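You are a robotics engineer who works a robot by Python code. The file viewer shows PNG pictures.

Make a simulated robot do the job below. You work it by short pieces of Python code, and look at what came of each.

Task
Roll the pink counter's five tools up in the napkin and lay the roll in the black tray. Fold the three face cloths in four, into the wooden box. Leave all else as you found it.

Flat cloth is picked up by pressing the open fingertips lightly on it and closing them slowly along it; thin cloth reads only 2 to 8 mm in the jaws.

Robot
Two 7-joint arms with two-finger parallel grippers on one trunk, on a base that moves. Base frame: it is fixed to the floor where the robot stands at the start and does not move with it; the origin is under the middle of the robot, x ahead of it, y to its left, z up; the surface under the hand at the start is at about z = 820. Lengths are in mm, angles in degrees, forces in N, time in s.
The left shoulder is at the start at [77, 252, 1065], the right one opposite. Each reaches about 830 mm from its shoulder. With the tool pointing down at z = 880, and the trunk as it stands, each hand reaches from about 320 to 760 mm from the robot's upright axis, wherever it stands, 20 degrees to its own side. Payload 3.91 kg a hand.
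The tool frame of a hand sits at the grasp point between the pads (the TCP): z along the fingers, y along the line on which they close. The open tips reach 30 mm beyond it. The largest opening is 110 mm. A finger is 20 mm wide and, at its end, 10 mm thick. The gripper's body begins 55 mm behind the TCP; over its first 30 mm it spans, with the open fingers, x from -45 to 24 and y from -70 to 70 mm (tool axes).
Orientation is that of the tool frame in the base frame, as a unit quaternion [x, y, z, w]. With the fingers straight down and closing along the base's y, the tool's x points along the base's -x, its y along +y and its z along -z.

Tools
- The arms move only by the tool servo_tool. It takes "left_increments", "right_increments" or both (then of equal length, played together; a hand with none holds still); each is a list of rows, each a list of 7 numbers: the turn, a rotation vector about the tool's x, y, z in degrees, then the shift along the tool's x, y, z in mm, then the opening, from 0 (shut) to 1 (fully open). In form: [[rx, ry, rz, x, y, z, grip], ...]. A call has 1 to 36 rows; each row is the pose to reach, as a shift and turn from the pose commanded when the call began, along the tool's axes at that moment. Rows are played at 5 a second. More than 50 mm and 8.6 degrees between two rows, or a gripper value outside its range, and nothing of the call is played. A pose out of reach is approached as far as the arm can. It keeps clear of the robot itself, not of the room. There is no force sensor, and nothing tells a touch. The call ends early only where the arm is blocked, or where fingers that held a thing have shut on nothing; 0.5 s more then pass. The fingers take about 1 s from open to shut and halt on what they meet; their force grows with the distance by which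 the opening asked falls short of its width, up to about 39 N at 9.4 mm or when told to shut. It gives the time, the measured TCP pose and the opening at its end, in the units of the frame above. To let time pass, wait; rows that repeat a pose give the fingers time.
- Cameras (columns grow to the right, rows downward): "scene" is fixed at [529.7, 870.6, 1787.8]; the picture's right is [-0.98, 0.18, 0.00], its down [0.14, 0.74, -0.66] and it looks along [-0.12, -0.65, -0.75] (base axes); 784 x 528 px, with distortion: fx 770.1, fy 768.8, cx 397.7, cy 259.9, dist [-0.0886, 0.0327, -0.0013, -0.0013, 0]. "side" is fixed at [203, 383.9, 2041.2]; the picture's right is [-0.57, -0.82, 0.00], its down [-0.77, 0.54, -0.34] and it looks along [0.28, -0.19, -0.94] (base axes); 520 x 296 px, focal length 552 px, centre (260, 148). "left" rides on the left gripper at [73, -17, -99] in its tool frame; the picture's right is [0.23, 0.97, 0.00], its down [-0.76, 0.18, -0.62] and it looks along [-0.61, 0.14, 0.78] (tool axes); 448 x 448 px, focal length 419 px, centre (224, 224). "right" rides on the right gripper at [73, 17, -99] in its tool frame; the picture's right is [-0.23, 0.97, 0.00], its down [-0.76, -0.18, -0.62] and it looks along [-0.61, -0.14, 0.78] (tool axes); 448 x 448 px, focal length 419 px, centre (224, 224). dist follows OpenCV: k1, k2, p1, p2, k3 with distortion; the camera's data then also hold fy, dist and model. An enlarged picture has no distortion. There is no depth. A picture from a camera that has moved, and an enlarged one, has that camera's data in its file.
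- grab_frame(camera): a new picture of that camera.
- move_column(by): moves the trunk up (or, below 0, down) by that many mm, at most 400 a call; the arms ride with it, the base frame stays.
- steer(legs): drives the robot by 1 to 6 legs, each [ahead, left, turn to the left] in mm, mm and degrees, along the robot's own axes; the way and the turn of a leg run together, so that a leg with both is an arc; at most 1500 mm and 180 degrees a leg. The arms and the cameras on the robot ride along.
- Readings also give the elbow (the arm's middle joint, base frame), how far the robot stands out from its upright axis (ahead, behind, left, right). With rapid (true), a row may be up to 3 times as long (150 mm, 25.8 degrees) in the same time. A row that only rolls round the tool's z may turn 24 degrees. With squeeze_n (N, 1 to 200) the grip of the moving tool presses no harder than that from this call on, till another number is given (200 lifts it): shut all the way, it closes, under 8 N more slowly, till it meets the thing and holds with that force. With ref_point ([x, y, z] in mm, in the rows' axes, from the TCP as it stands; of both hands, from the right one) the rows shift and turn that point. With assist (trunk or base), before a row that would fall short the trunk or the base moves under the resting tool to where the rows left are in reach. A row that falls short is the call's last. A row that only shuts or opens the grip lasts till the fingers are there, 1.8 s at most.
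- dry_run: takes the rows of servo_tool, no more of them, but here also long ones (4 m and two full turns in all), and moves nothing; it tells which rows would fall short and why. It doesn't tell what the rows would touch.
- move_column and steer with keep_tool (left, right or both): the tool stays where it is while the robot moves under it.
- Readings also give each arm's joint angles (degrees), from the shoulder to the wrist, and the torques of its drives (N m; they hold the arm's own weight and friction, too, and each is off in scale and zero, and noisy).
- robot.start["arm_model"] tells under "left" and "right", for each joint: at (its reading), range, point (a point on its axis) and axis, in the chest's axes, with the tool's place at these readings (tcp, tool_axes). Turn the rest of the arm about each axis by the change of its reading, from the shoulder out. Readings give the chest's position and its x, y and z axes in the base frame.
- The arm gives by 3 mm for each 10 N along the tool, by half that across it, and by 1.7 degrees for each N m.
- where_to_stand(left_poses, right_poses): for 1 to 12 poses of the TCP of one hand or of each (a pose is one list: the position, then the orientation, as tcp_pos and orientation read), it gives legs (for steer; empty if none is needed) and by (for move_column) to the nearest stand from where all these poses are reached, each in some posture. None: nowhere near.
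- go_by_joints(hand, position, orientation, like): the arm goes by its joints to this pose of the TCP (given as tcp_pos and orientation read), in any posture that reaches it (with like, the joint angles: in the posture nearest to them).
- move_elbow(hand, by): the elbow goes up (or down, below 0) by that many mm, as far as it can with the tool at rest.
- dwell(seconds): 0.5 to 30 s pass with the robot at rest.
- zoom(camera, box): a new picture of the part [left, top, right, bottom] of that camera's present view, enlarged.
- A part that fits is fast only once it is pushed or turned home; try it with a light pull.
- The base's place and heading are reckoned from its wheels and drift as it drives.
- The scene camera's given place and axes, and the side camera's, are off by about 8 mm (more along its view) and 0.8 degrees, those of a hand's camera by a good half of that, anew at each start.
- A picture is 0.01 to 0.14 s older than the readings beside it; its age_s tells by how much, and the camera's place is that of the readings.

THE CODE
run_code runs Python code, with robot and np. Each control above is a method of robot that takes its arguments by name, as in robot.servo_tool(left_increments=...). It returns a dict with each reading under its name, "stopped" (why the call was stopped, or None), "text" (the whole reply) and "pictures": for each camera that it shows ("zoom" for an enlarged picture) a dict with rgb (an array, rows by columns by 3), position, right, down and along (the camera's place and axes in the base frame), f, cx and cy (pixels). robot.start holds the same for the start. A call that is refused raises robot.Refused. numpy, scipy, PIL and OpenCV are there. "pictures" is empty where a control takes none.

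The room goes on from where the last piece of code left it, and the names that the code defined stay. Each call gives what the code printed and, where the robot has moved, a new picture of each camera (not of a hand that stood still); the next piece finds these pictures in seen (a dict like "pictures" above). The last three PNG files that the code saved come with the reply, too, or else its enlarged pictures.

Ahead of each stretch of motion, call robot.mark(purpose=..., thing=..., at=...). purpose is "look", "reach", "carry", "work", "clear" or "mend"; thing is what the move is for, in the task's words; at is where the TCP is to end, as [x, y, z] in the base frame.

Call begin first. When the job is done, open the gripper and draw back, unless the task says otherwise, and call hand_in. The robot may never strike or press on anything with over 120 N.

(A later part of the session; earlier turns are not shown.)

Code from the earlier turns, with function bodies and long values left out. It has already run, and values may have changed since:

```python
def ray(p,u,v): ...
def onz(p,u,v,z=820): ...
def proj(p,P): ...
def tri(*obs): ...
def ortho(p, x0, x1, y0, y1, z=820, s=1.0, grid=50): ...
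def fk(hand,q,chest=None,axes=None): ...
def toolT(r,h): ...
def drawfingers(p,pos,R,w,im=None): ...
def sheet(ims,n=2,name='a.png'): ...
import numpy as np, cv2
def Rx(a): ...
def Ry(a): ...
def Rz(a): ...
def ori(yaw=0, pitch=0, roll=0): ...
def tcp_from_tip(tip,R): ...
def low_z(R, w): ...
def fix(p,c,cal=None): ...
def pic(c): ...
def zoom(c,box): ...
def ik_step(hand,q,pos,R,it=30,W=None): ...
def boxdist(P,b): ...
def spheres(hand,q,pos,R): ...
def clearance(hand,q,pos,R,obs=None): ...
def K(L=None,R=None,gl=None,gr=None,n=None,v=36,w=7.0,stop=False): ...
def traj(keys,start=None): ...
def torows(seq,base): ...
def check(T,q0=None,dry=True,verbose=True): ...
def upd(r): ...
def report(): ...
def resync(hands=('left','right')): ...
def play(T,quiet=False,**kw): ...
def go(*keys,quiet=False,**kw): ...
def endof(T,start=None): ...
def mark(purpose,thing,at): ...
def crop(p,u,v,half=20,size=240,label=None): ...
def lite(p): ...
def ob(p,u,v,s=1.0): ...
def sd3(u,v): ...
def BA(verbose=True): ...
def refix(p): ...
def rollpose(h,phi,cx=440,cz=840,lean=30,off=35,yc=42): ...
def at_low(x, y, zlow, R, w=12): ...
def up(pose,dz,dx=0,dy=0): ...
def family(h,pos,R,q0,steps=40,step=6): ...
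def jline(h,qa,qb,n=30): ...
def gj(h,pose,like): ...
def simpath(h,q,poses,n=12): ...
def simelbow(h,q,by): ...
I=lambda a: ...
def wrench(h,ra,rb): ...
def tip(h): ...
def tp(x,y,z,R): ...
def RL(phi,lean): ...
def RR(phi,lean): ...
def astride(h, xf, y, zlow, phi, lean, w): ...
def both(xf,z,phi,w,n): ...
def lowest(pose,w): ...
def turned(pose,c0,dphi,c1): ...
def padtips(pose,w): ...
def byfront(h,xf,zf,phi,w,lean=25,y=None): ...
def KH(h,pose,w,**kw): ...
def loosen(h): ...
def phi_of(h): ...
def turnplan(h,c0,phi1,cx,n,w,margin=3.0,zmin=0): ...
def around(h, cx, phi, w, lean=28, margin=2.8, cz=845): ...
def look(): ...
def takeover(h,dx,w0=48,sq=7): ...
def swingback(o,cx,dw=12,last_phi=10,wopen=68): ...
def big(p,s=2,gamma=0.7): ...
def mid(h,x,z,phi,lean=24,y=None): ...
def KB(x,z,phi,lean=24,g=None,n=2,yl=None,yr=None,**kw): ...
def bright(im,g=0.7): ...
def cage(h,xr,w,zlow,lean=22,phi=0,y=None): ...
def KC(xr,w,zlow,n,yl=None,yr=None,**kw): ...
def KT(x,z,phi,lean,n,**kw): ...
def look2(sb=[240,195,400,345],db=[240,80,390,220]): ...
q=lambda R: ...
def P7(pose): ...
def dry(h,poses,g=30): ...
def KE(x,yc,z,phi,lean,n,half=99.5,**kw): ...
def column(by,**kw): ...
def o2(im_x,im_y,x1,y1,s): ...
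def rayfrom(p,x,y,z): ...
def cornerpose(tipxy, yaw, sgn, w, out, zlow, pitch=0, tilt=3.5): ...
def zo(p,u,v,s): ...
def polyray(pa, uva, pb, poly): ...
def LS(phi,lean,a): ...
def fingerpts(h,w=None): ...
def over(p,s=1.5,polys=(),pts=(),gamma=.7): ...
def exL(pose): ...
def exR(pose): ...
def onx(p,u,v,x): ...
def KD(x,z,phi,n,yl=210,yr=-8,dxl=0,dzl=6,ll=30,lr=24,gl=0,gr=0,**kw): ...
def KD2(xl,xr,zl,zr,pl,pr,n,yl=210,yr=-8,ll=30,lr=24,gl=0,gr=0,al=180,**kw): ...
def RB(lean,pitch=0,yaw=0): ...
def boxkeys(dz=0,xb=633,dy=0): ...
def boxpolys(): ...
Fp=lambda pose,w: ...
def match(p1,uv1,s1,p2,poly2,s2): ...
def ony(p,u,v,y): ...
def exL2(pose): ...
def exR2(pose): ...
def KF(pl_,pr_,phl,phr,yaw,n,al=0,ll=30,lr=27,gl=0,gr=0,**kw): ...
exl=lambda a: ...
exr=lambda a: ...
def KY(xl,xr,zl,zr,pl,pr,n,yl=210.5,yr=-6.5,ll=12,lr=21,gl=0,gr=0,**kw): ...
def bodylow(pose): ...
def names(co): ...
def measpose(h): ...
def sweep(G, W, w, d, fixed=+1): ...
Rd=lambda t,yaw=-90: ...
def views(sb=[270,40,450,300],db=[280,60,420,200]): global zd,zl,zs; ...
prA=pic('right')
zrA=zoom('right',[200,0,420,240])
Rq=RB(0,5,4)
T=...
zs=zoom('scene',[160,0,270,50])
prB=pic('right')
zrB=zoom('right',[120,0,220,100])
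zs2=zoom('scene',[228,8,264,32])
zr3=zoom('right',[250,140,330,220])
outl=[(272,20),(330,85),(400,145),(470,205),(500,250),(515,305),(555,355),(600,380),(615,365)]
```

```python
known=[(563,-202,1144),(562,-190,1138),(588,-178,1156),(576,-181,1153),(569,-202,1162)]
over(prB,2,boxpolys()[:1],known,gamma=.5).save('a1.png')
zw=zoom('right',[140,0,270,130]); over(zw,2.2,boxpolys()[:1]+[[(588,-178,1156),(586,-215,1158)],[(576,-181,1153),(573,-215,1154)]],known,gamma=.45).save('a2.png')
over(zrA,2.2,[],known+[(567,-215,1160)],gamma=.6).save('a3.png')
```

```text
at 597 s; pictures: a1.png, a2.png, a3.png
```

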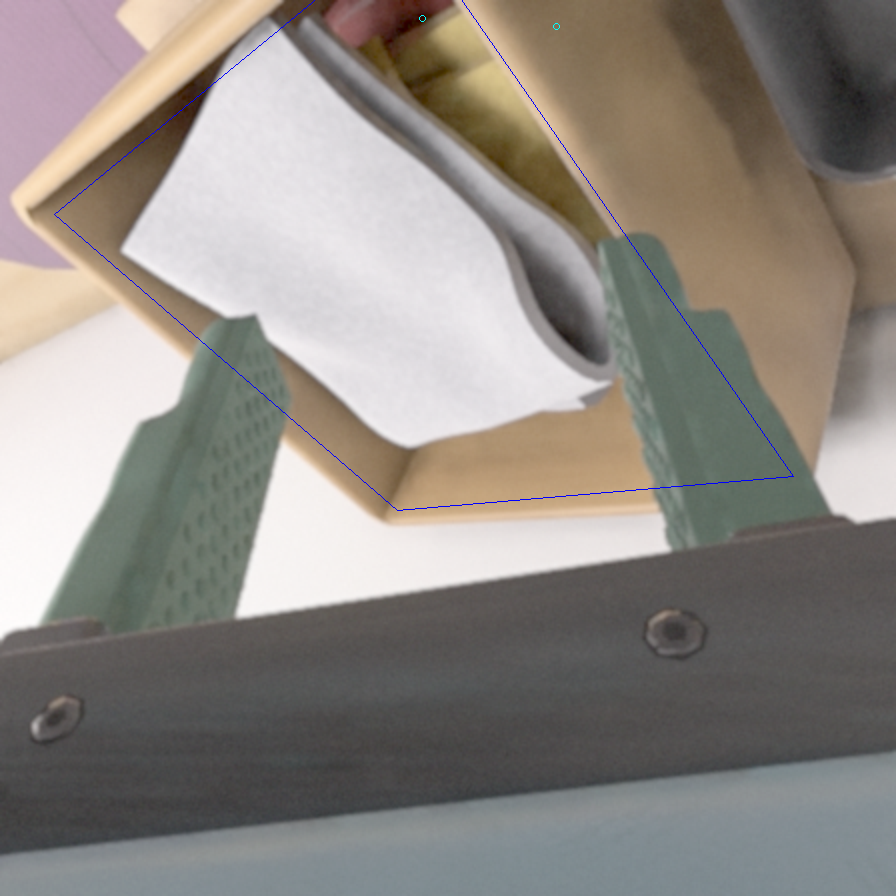

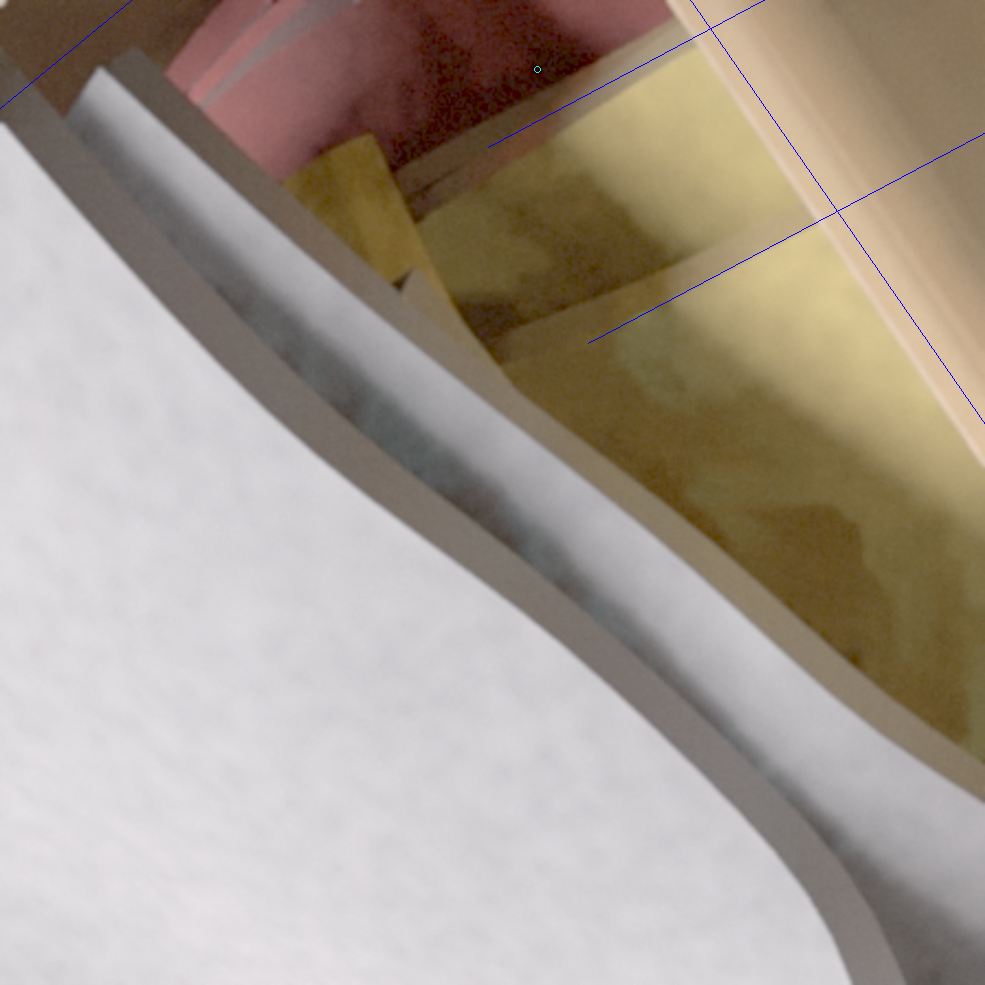

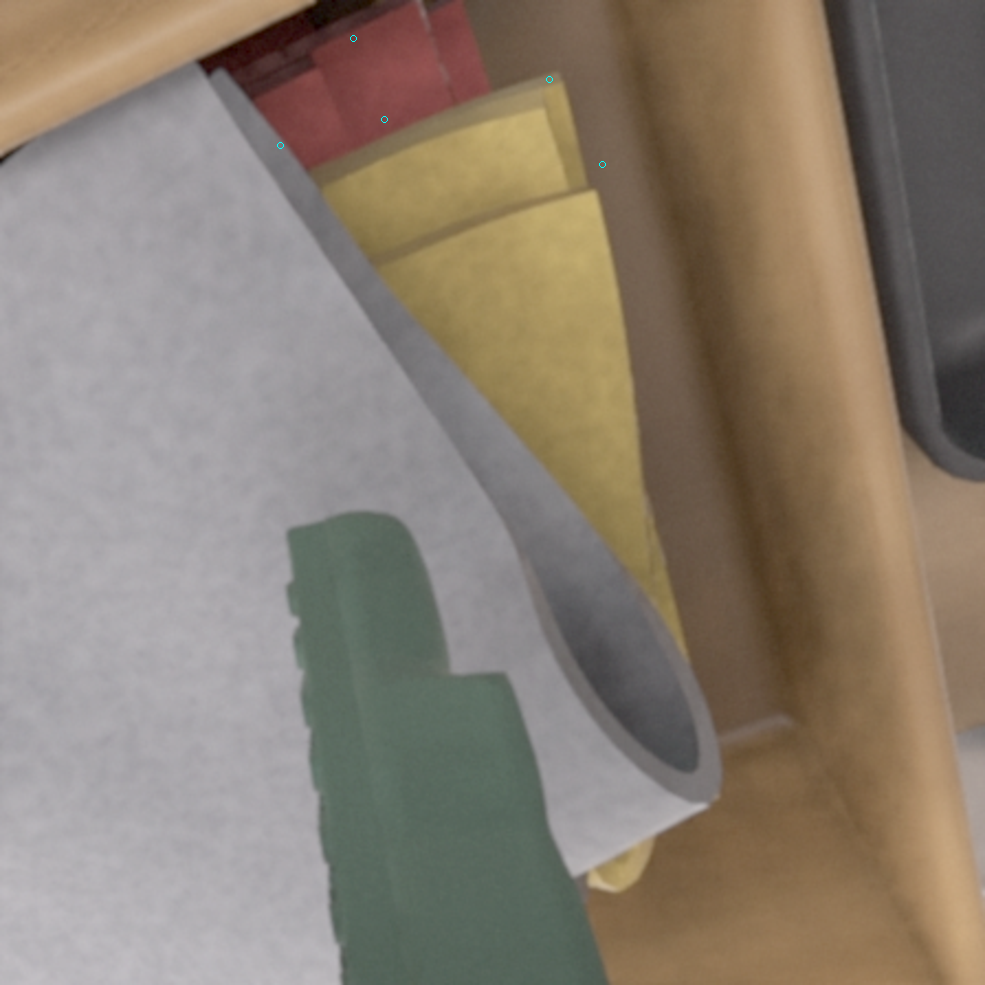

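```python
def innerpose(pin,lean,w,yaw=-3,pitch=3):
    # pose whose inner (-y) pad tip edge is at pin
    Rr=RB(lean,pitch,yaw); return (np.array(pin)+Rr[:,1]*w/2-30*Rr[:,2],Rr)
pin=np.array([580,-256,1170.5]); W=54
G=innerpose(pin,-17,W)
print(G[0],[np.round(np.mean(f[:2],0),1) for f in Fp(G,W)],bodylow(G))
pre=(G[0]-G[1][:,2]*42,G[1])
T=traj([K(R=pre,gr=W,n=5)])
T2=traj([K(R=pre,gr=W,n=5),K(R=G,gr=W,n=5)])
for w,l in [(48,-19.5),(42,-22.5),(36,-25),(30,-27),(24,-28),(18,-28),(12,-28)]:
    P=innerpose(pin,l,w); T2['right'].append((P[0],P[1],float(w))); print(w,np.round(np.mean(Fp(P,w)[1][:2],0),1),np.round(P[0]+P[1]@[0,w/2+16,-14]))
check(T2)
print('outer finger at rim height',G[0]+G[1]@[0,W/2+16,-14])
```

```text
[ 579.8 -221.4 1191.2] [array([ 580. , -256. , 1170.5]), array([ 582.8, -204.4, 1154.7])] 35.01660857756792
48 [ 582.5 -210.8 1154.5] [ 581. -181. 1191.]
42 [ 582.2 -217.3 1154.4] [ 581. -186. 1189.]
36 [ 581.9 -223.4 1155.3] [ 580. -190. 1188.]
30 [ 581.6 -229.3 1156.9] [ 580. -195. 1189.]
24 [ 581.3 -234.8 1159.2] [ 580. -200. 1190.]
18 [ 580.9 -240.1 1162.1] [ 579. -205. 1193.]
12 [ 580.6 -245.4 1164.9] [ 579. -211. 1196.]
right 17 rows; ikerr 0.2 q [128, 19, -111, 67, -87, 105, -138] elbow [324, -336, 1358] {'tray': (57, 'body', 14), 'box': (18, 'body', 16)}
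dry: every row is in reach
outer finger at rim height [ 581.4 -176.2 1192. ]
at 597 s; pictures: scene, side
```

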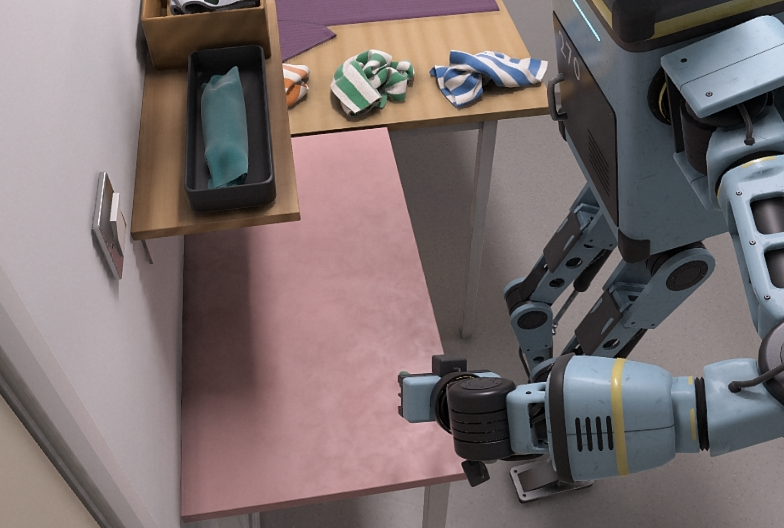

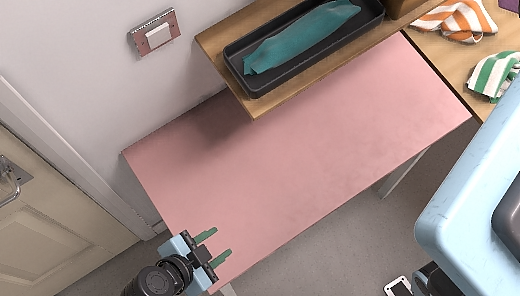

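```python
mark('mend','yellow face cloth',tuple(G[0]))
T=traj([K(R=(pre[0]+[4,8,18],RB(-21,3,-9)),gr=W,n=3),K(R=pre,gr=W,n=3)])
play(T)
prC=pic('right'); zrC=zoom('right',[170,0,390,220]); over(zrC,2.2,Fp(G,W),gamma=.5).save('a1.png'); over(prC,2,boxpolys()[:1]+list(Fp(G,W)),gamma=.6).save('a2.png')
print(prC['position'])
```

```text
left tcp [395.2 365.7 971.1] err [-1.1 -0.5  0.2] rot [0.2 0.1 0.3] w 40.8 q [82, 83, -90, 103, 131, -54, -96] elb [92, 578, 1210]
right tcp [ 578.4 -208.8 1229.6] err [ 0.7  0.2 -1.7] rot [ 0.   0.1 -0.1] w 53.4 q [132, 18, -111, 62, -76, 102, -140] elb [316, -328, 1380]
t 598.8 chest [5.5, 0.2, 1240.0] stopped None
[ 499.3 -157.5 1317. ]
at 599 s; pictures: scene, right, side, a1.png, a2.png
```

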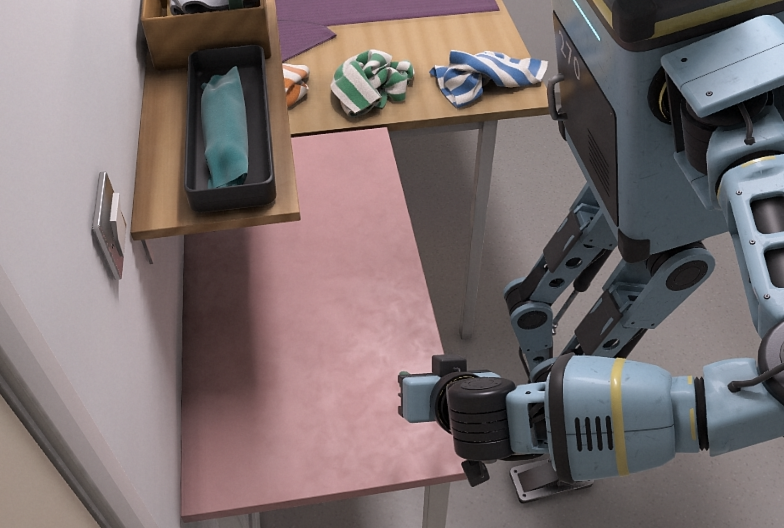

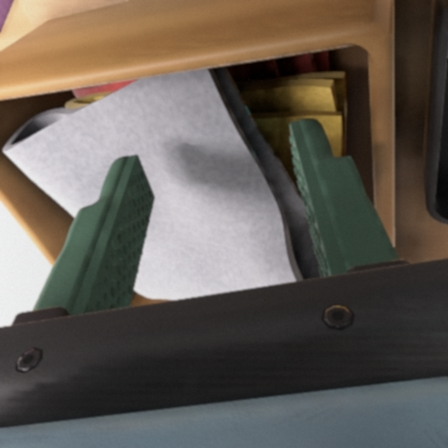

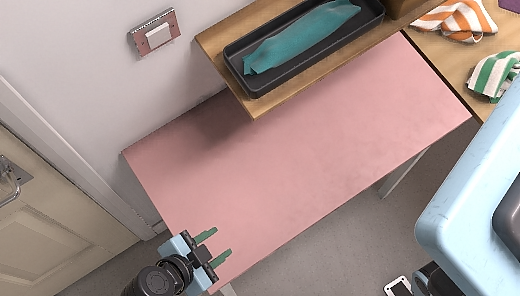

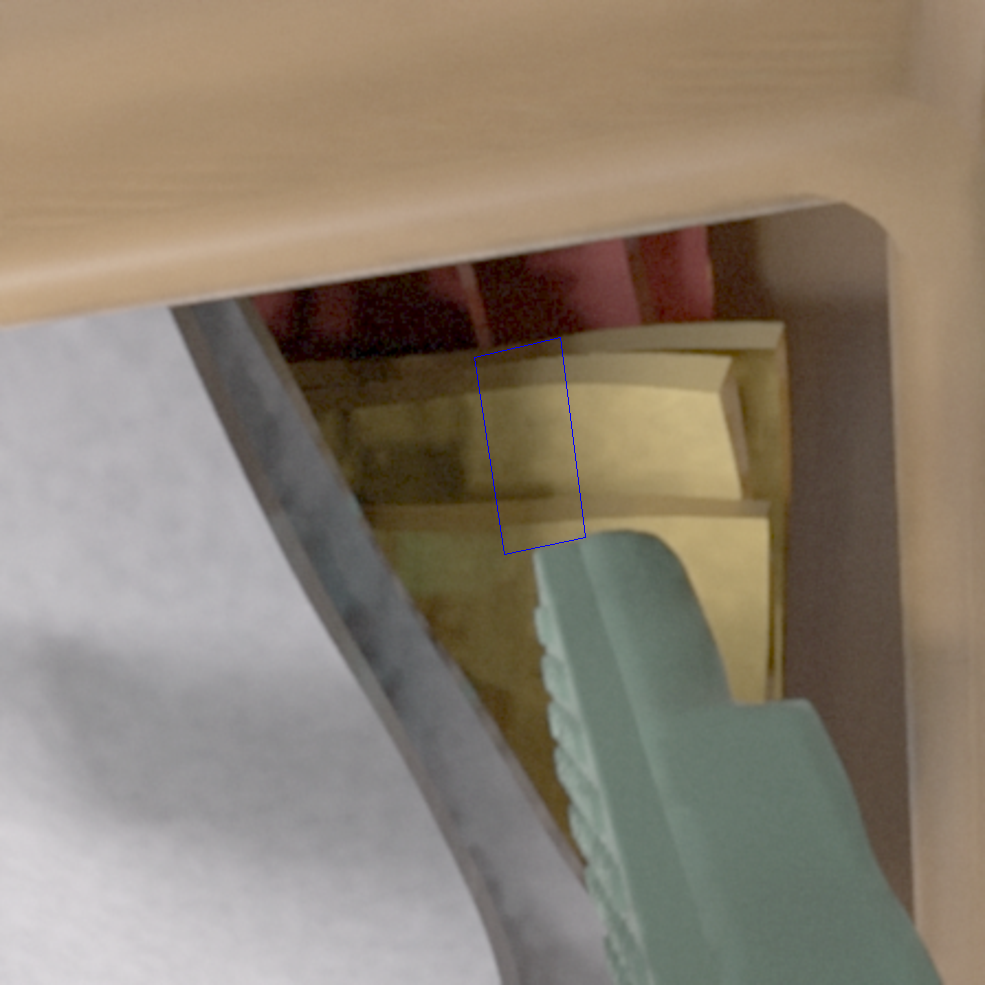

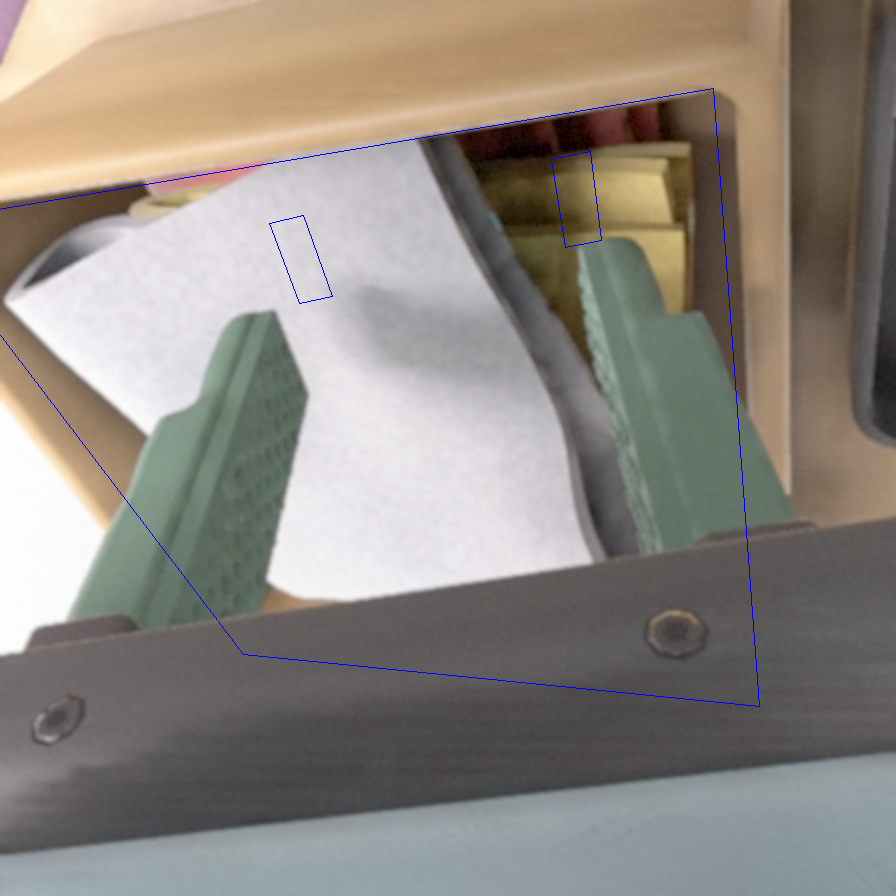

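```python
print('L2',tri(zo(zrA,597,190,2.2),zo(zrC,768,517,2.2)),'L3',tri(zo(zrA,545,109,2.2),zo(zrC,718,391,2.2)))
e3=[(350,410),(450,398),(560,383),(640,385),(718,391)]
for uv in [(325,185),(400,148),(470,122)]: print('L3 edge A-C',match(zrA,uv,2.2,zrC,e3,2.2))
for uv in [(420,218),(550,135),(680,52)]: print('L3 edge B-C',match(zw,uv,2.2,zrC,e3,2.2))
e2=[(385,533),(480,527),(600,520),(768,517)]
for uv in [(520,362),(680,287),(800,228)]: print('L2 edge B-C',match(zw,uv,2.2,zrC,e2,2.2))
for zz in (1150,1154,1158): print(zz,'yL1 low corner',onz(*zo(zw,372,132,2.2),zz),'grey low corner',onz(*zo(zw,412,270,2.2),zz+3))
```

```text
L2 (array([ 590.8, -179.4, 1156.7]), [0.3, 0.3]) L3 (array([ 578.7, -182.7, 1155. ]), [0.2, 0.2])
L3 edge A-C (array([ 574.1, -211.7, 1158.8]), 0.0)
L3 edge A-C (array([ 573.5, -201.4, 1160.4]), 0.0)
L3 edge A-C (array([ 574.9, -192.2, 1158.7]), 0.0)
L3 edge B-C (array([ 571.2, -213.1, 1165.6]), 0.8)
L3 edge B-C (array([ 572.5, -203.9, 1162.4]), 0.0)
L3 edge B-C (array([ 572.4, -191.8, 1163.7]), 0.0)
L2 edge B-C (array([ 581.2, -210.9, 1169.5]), 0.0)
L2 edge B-C (array([ 582.8, -198.7, 1167.8]), 0.0)
L2 edge B-C (array([ 583.1, -188.3, 1168.8]), 0.0)
1150 yL1 low corner [ 568.9 -225.3 1150. ] grey low corner [ 577.1 -227.5 1153. ]
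1154 yL1 low corner [ 568.1 -222.  1154. ] grey low corner [ 576.1 -224.  1157. ]
1158 yL1 low corner [ 567.3 -218.6 1158. ] grey low corner [ 575.1 -220.5 1161. ]
at 599 s; pictures: none, as the robot has not moved
```

```python
pin=np.array([578,-256,1173.0])
G=innerpose(pin,-17,W)
play(traj([K(R=G,gr=W,n=5)]))
prC=pic('right'); zrC=zoom('right',[140,40,360,260]); big(zrC,2.2,.5).save('a1.png')
zs=zoom('scene',[160,0,270,50]); big(zs,1.6,.5).save('a2.png')
```

```text
left tcp [395.  365.8 971.1] err [-1.3 -0.4  0.2] rot [0.2 0.1 0.3] w 40.8 q [82, 83, -90, 103, 131, -54, -96] elb [92, 578, 1210]
right tcp [ 577.8 -220.7 1192.8] err [-0.   0.7 -0.9] rot [-0.1  0.1 -0.1] w 53.4 q [129, 21, -112, 67, -78, 98, -137] elb [318, -346, 1365]
t 600.2 chest [5.2, 0.3, 1240.1] stopped None
at 601 s; pictures: scene, right, side, a1.png, a2.png
```

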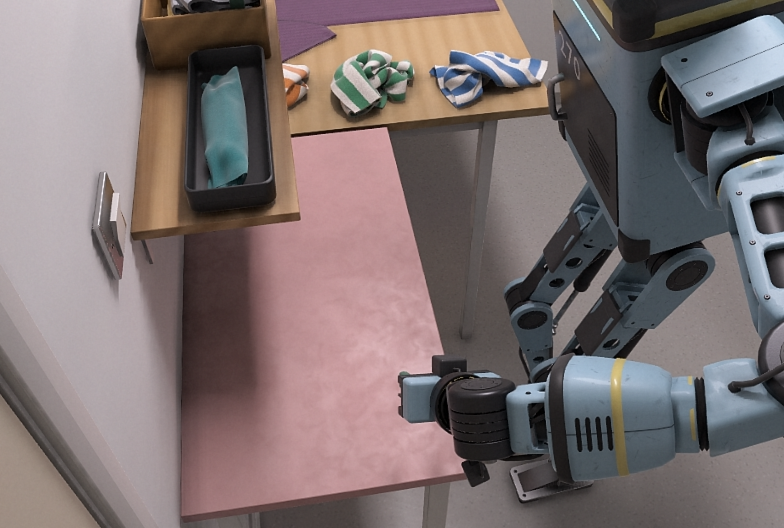

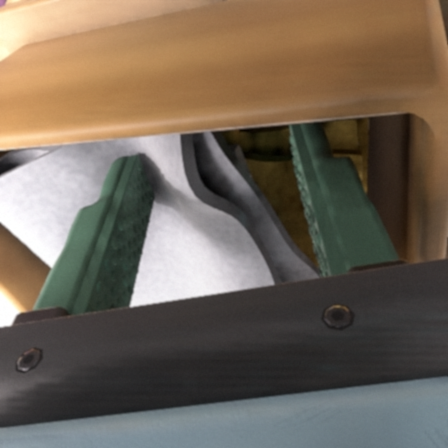

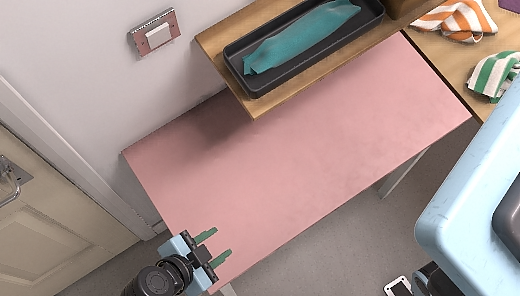

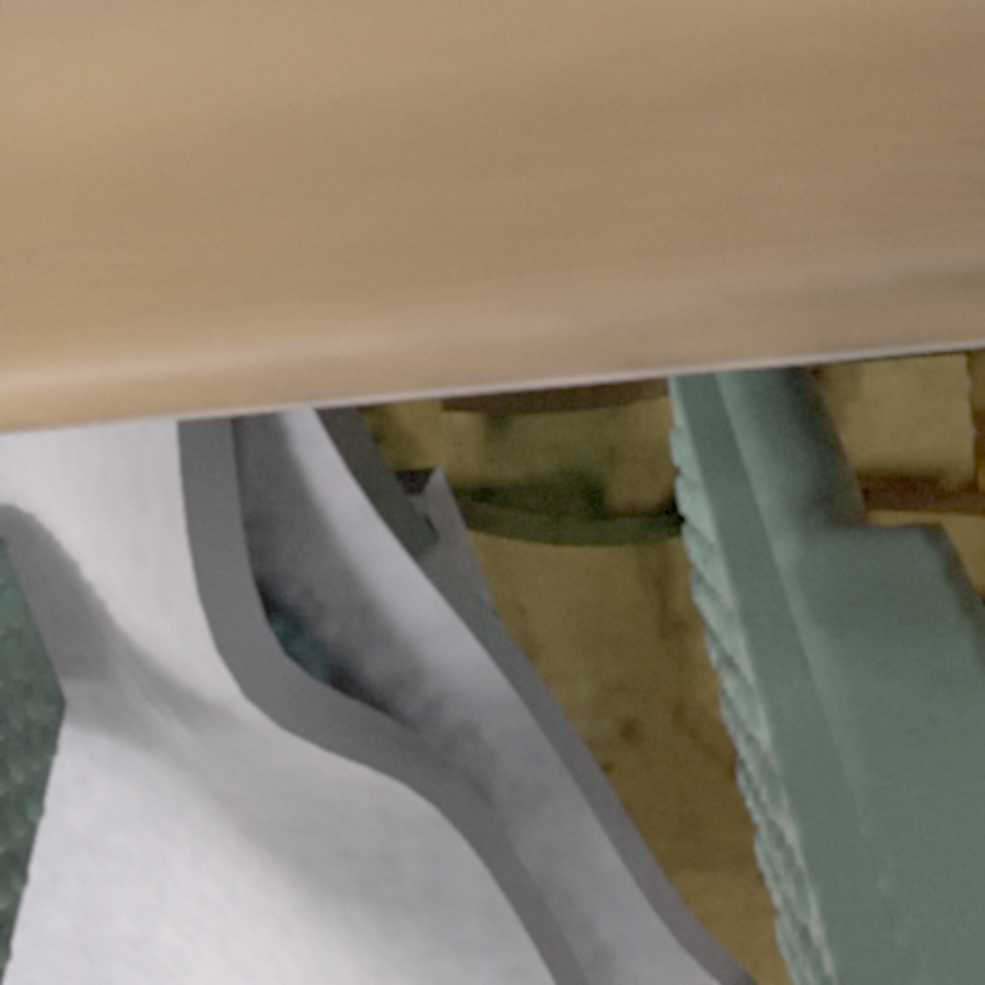

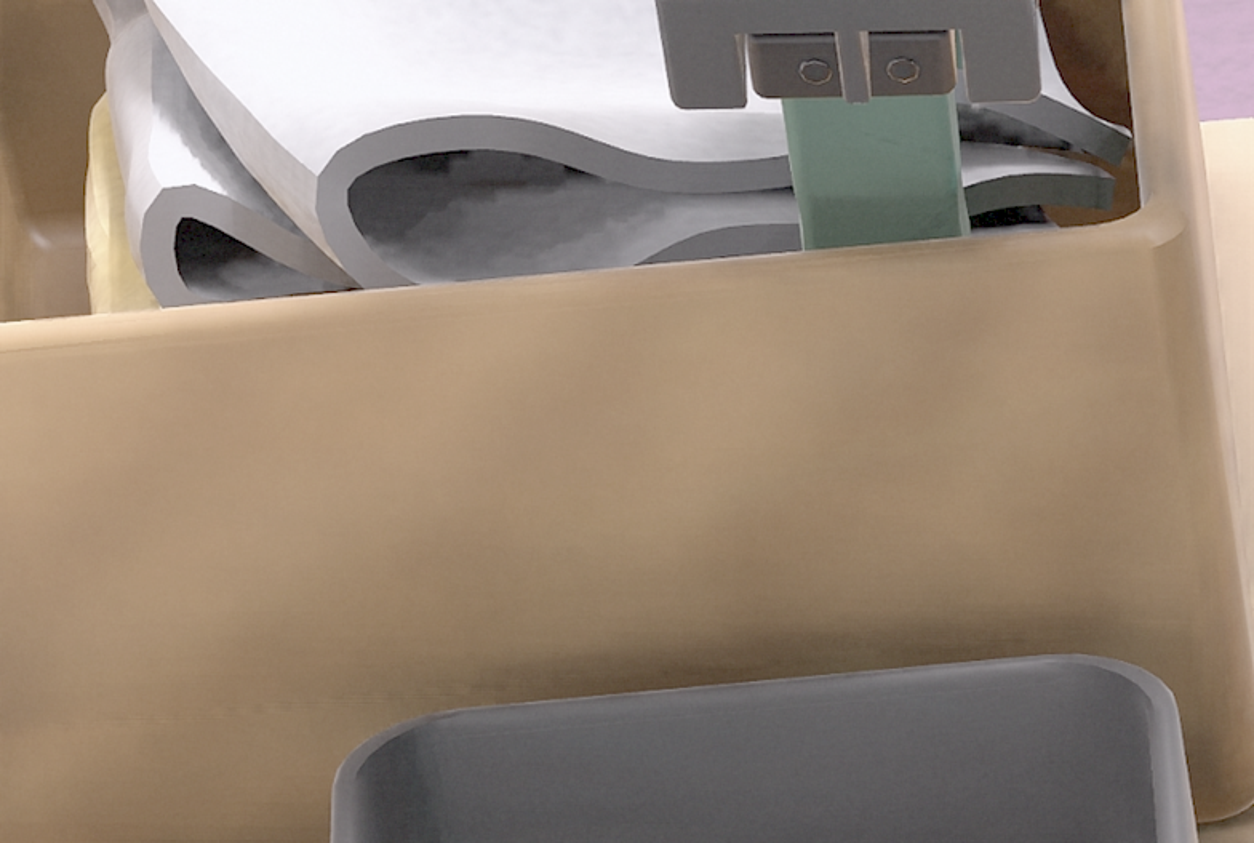

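```python
rows=[]
for w,l,yw in [(54,-15.5,1),(52,-15.5,5),(47,-16,5),(42,-17.5,5),(37,-19,5),(32,-21,5),(27,-22,5),(22,-22,5),(16,-22,5),(8,-22,5),(0,-22,5),(0,-22,5),(0,-22,5)]:
    P=innerpose(pin,l,max(w,12),yaw=yw); rows.append((P[0],P[1],float(w))); print(w,np.round(np.mean(Fp(P,max(w,12))[1][:2],0),1),end='; ')
T={'right':rows}; check(T,dry=False)
play(T,squeeze_n=22)
prC=pic('right'); zrC=zoom('right',[110,40,370,300]); big(zrC,2.2,.5).save('a1.png')
zs=zoom('scene',[160,0,270,50]); big(zs,1.6,.5).save('a2.png')
```

```text
54 [ 577.1 -204.  1158.6]; 52 [ 573.5 -206.1 1159.2]; 47 [ 573.9 -211.  1160.1]; 42 [ 574.3 -216.1 1160.4]; 37 [ 574.8 -221.1 1161. ]; 32 [ 575.2 -226.2 1161.6]; 27 [ 575.6 -231.1 1162.9]; 22 [ 576.1 -235.7 1164.8]; 16 [ 576.6 -241.2 1167. ]; 8 [ 577.  -244.9 1168.5]; 0 [ 577.  -244.9 1168.5]; 0 [ 577.  -244.9 1168.5]; 0 [ 577.  -244.9 1168.5]; right 13 rows; ikerr 0.1 q [130, 22, -114, 68, -81, 100, -146] elbow [315, -349, 1370] {'box': (28, 'body', 7)}
left tcp [395.  365.5 971.2] err [-1.3 -0.7  0.3] rot [0.2 0.1 0.3] w 40.8 q [82, 83, -90, 103, 131, -54, -96] elb [92, 578, 1210]
right tcp [ 575.8 -239.  1197.7] err [-0.1  0.4 -0.9] rot [-0.1 -0.1 -0.1] w 16.0 q [130, 22, -113, 68, -81, 100, -146] elb [316, -349, 1368]
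t 607.1 chest [5.2, 0.0, 1240.1] stopped None
at 607 s; pictures: scene, right, side, a1.png, a2.png
```

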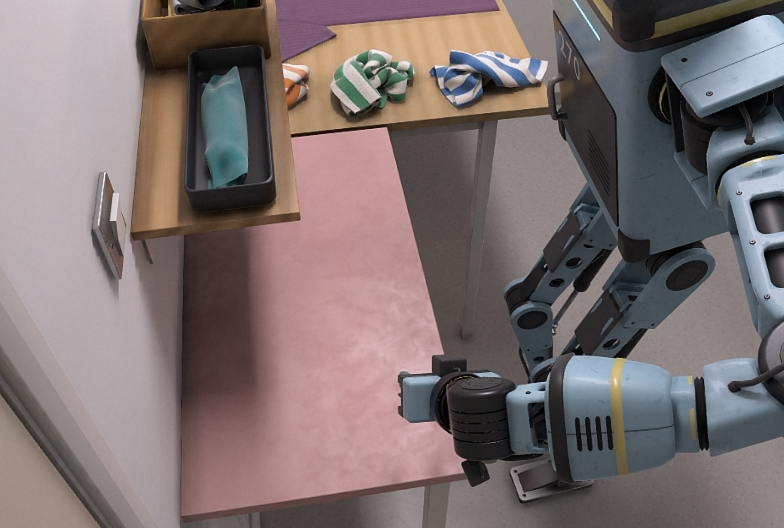

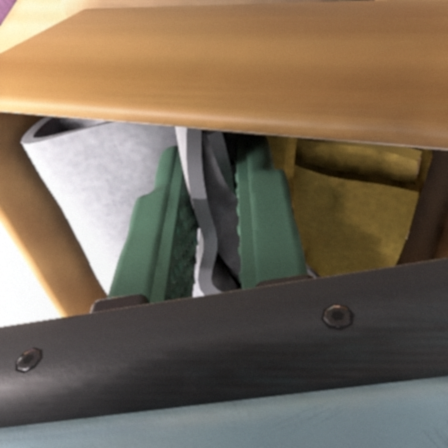

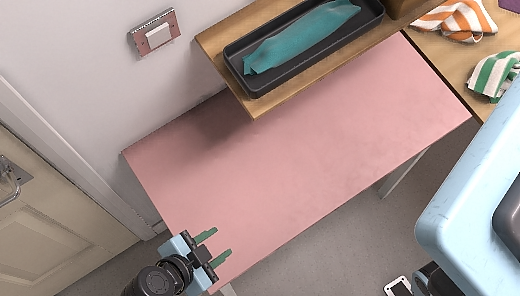

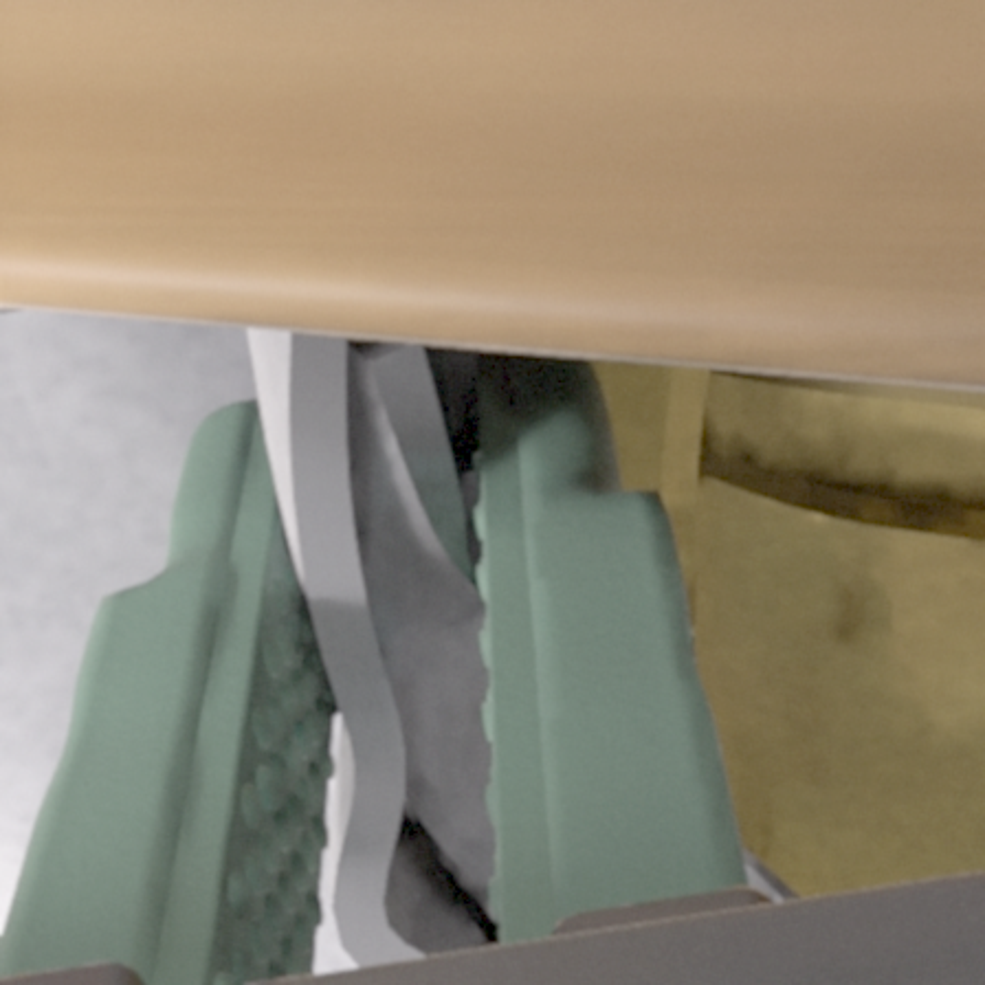

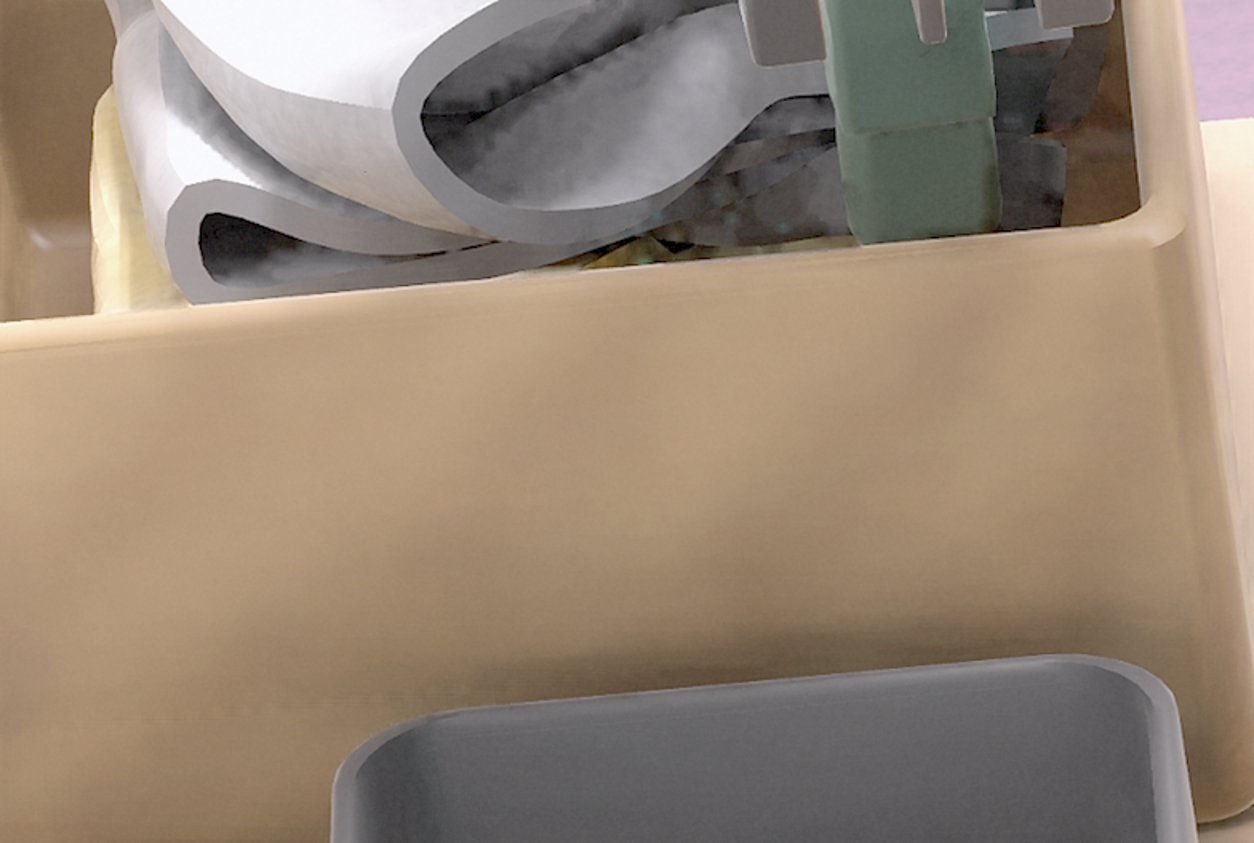

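```python
print(prC['position'])
for uv in [(708,372),(700,470),(695,590)]:
    print('yL1 bottom edge',[np.round(onz(*zo(zrC,*uv,2.2),zz),1) for zz in (1150,1156,1162)])
print('top edge',[np.round(onz(*zo(zrC,668,420,2.2),zz),1) for zz in (1154,1160,1166)])
print('match with oblique view',match(zw,(400,195),2.2,zrC,[(712,330),(708,372),(700,470),(695,590)],2.2),match(zw,(440,290),2.2,zrC,[(712,330),(708,372),(700,470),(695,590)],2.2))
print('L2 edge at L1',[np.round(onz(*zo(zrC,705,475,2.2),zz),1) for zz in (1150,1156,1162)])
print('L2 edge mid',[np.round(onz(*zo(zrC,880,525,2.2),zz),1) for zz in (1150,1156,1162)])
print('L3 edge',[np.round(onz(*zo(zrC,900,398,2.2),zz),1) for zz in (1150,1156,1162)])
print([np.round(np.mean(f[:2],0),1) for f in Fp(measpose('right'),16)])
```

```text
[ 494.3 -190.6 1284.2]
yL1 bottom edge [array([ 577.4, -226.7, 1150. ]), array([ 573.6, -225.1, 1156. ]), array([ 569.9, -223.4, 1162. ])]
yL1 bottom edge [array([ 589.1, -227.8, 1150. ]), array([ 584.8, -226.1, 1156. ]), array([ 580.6, -224.5, 1162. ])]
yL1 bottom edge [array([ 605.1, -228.8, 1150. ]), array([ 600.1, -227.1, 1156. ]), array([ 595.1, -225.4, 1162. ])]
top edge [array([ 580.7, -229.8, 1154. ]), array([ 576.7, -227.9, 1160. ]), array([ 572.7, -226.1, 1166. ])]
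match with oblique view (array([ 573.1, -226.1, 1150.8]), 0.0) (array([ 579.1, -226.1, 1153.5]), 0.2)
L2 edge at L1 [array([ 589.6, -227.3, 1150. ]), array([ 585.4, -225.7, 1156. ]), array([ 581.1, -224. , 1162. ])]
L2 edge mid [array([ 593.6, -209.4, 1150. ]), array([ 589.2, -208.5, 1156. ]), array([ 584.7, -207.7, 1162. ])]
L3 edge [array([ 578.6, -208.2, 1150. ]), array([ 574.9, -207.4, 1156. ]), array([ 571.1, -206.6, 1162. ])]
[array([ 578.1, -257.5, 1172.9]), array([ 576.7, -242.7, 1166.9])]
at 607 s; pictures: none, as the robot has not moved
```

```python
zrD=zrC
loosen('right')
rows=[]
for w,l,yw,py,pz in [(22,-22,5,-256.5,1173.5),(31,-20,5,-256,1174),(41,-17,5,-256,1175),(50,-15,5,-256,1178),(54,-15,4,-258,1188),(62,-15,3,-267,1193),(71,-15,3,-275,1190),(72,-14,3,-276,1181),(72,-13,3,-276,1174.5)]:
    P=innerpose([578.5,py,pz],l,w,yaw=yw); rows.append((P[0],P[1],float(w))); print(w,np.round(np.mean(Fp(P,w)[1][:2],0),1),end='; ')
T={'right':rows}; check(T,dry=False)
play(T)
prC=pic('right'); zrC=zoom('right',[160,60,380,280]); big(zrC,2.2,.5).save('a1.png')
zs=zoom('scene',[160,0,270,50]); big(zs,1.6,.5).save('a2.png')
```

```text
22 [ 576.6 -236.2 1165.3]; 31 [ 575.8 -227.  1163.4]; 41 [ 574.9 -216.9 1163.1]; 50 [ 574.1 -207.9 1165.1]; 54 [ 574.7 -206.  1174.1]; 62 [ 575.3 -207.2 1177. ]; 71 [ 574.8 -206.5 1171.6]; 72 [ 574.7 -206.2 1163.6]; 72 [ 574.7 -205.9 1158.3]; right 9 rows; ikerr 0.1 q [129, 25, -110, 69, -77, 97, -144] elbow [312, -367, 1362] {'box': (28, 'body', 0)}
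left tcp [395.1 365.5 971.4] err [-1.2 -0.7  0.5] rot [0.2 0.1 0.3] w 40.8 q [82, 83, -90, 103, 131, -54, -96] elb [92, 578, 1210]
right tcp [ 574.7 -234.3 1194.9] err [-0.3  0.  -0.7] rot [-0.2 -0.2  0. ] w 71.1 q [130, 25, -111, 69, -77, 96, -144] elb [311, -367, 1365]
t 609.4 chest [5.5, 0.0, 1239.8] stopped None
at 609 s; pictures: scene, right, side, a1.png, a2.png
```

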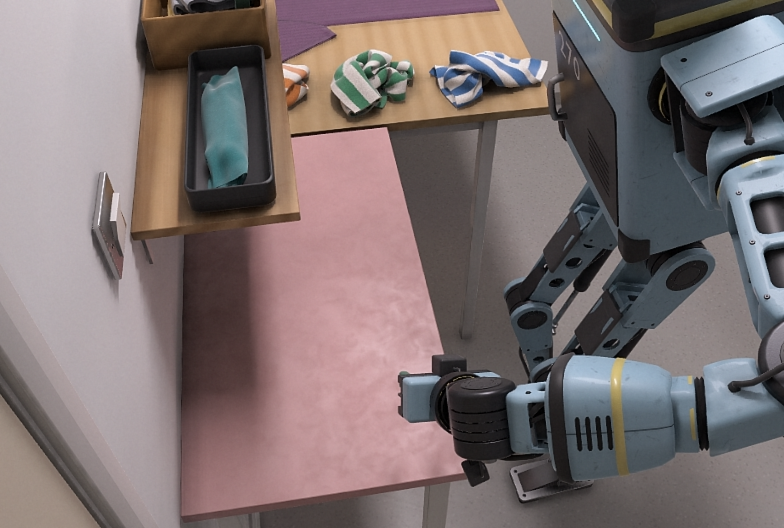

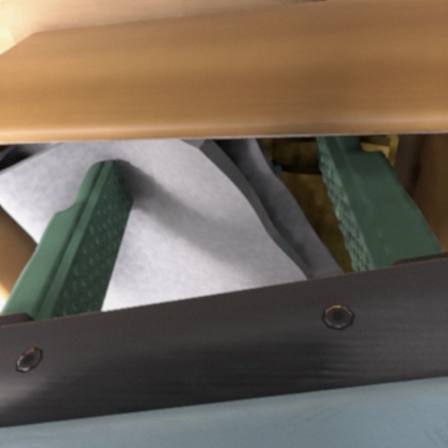

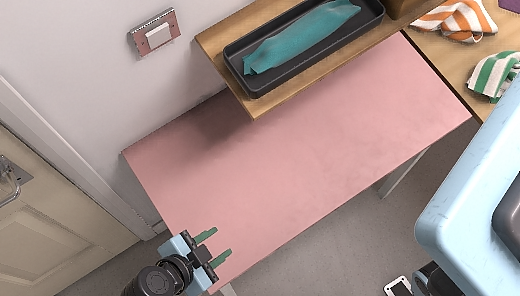

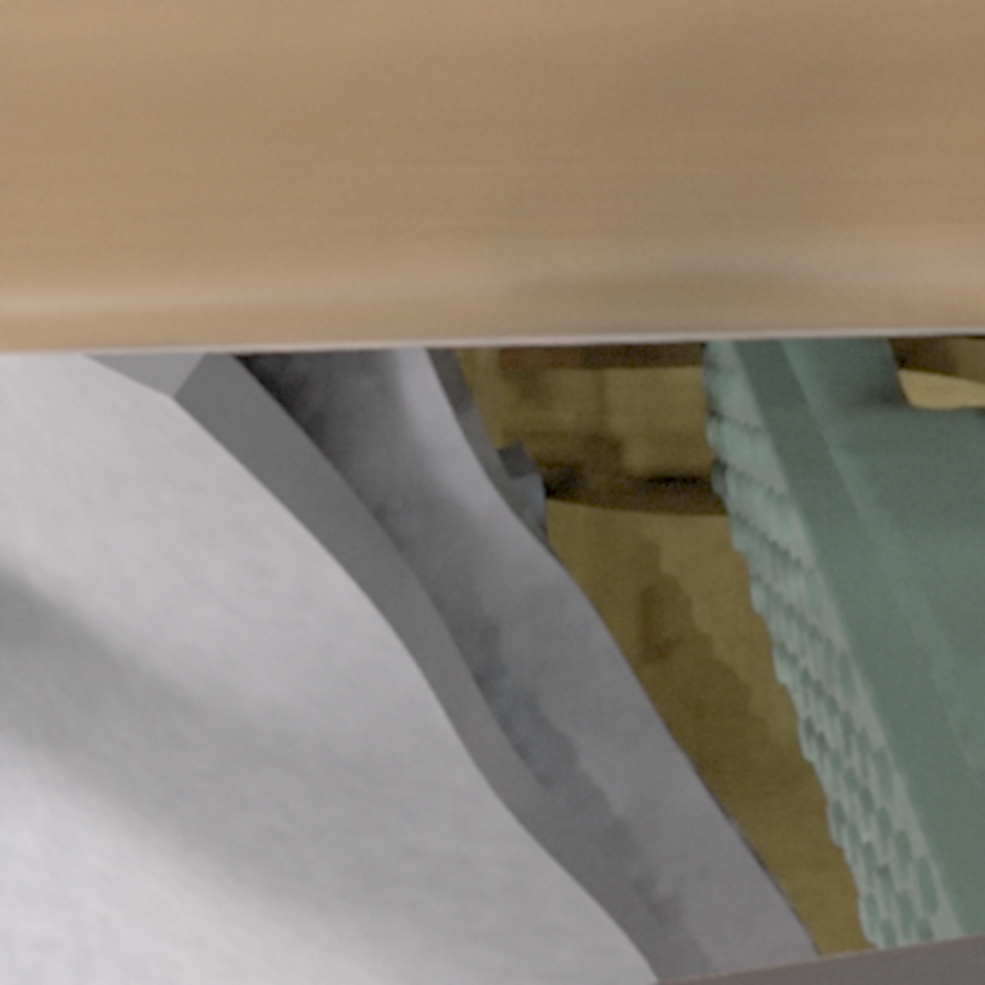

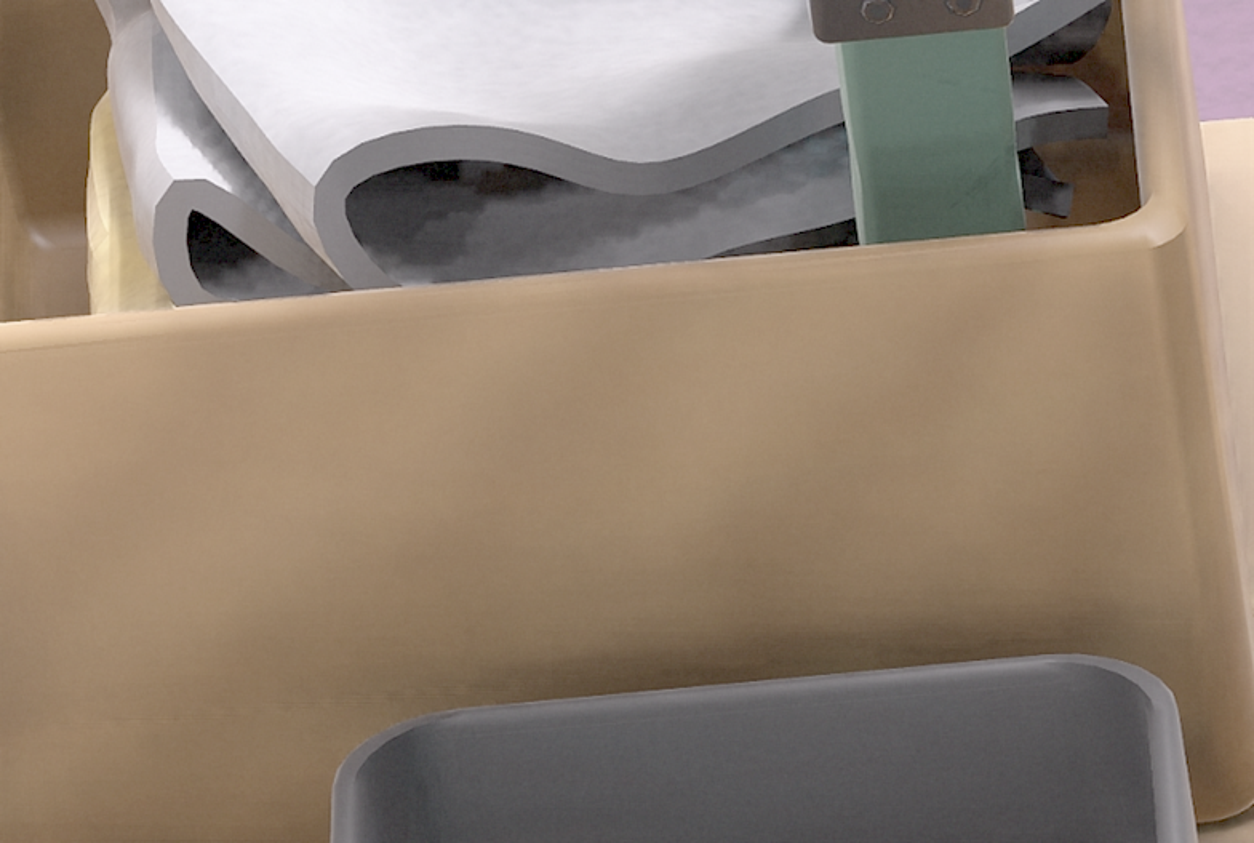

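```python
print(prC['position'])
for zz in (1150,1155,1160,1165): print(zz,'yL1',np.round(onz(*zo(zrC,500,370,2.2),zz),1),'L3 top edge',np.round(onz(*zo(zrC,600,368,2.2),zz),1),'L2 top edge',np.round(onz(*zo(zrC,620,510,2.2),zz),1),'grey low',np.round(onz(*zo(zrC,520,443,2.2),zz+8),1))
pinb=np.array([578.5,-276,1173.5])
rows=[]
for w,l in [(67,-14.5),(62,-17),(58,-20.3),(54,-23.2),(50,-25.2),(45,-27),(39,-28.5),(33,-29),(27,-29),(21,-29),(10,-29),(0,-29),(0,-29),(0,-29)]:
    P=innerpose(pinb,l,max(w,18),yaw=4); rows.append((P[0],P[1],float(w))); print(w,np.round(np.mean(Fp(P,max(w,18))[1][:2],0),1),round(bodylow(P),1))
T={'right':rows}; check(T)
```

```text
[ 493.2 -197.5 1286.6]
1150 yL1 [ 578.1 -224.4 1150. ] L3 top edge [ 578.2 -216.  1150. ] L2 top edge [ 592.8 -215.1 1150. ] grey low [ 580.1 -221.8 1158. ]
1155 yL1 [ 575.  -223.4 1155. ] L3 top edge [ 575.1 -215.3 1155. ] L2 top edge [ 589.2 -214.5 1155. ] grey low [ 576.7 -220.9 1163. ]
1160 yL1 [ 571.8 -222.4 1160. ] L3 top edge [ 572.  -214.6 1160. ] L2 top edge [ 585.5 -213.9 1160. ] grey low [ 573.3 -219.9 1168. ]
1165 yL1 [ 568.7 -221.4 1165. ] L3 top edge [ 568.9 -213.9 1165. ] L2 top edge [ 581.9 -213.2 1165. ] grey low [ 569.9 -219.  1173. ]
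67 [ 573.8 -211.3 1156.8] 36.4
62 [ 574.2 -216.9 1155.4] 32.1
58 [ 574.5 -221.7 1153.4] 26.1
54 [ 574.7 -226.5 1152.3] 21.0
50 [ 575.  -230.9 1152.3] 17.8
45 [ 575.4 -236.  1153.1] 15.3
39 [ 575.8 -241.8 1154.9] 11.3
33 [ 576.2 -247.2 1157.5] 11.8
27 [ 576.6 -252.4 1160.4] 13.2
21 [ 577.  -257.7 1163.3] 14.7
10 [ 577.2 -260.3 1164.8] 15.4
0 [ 577.2 -260.3 1164.8] 15.4
0 [ 577.2 -260.3 1164.8] 15.4
0 [ 577.2 -260.3 1164.8] 15.4
right 14 rows; ikerr 0.2 q [132, 20, -118, 68, -83, 101, -146] elbow [315, -342, 1374] {'box': (10, 'body', 6)}
dry: every row is in reach
at 609 s; pictures: scene, side
```

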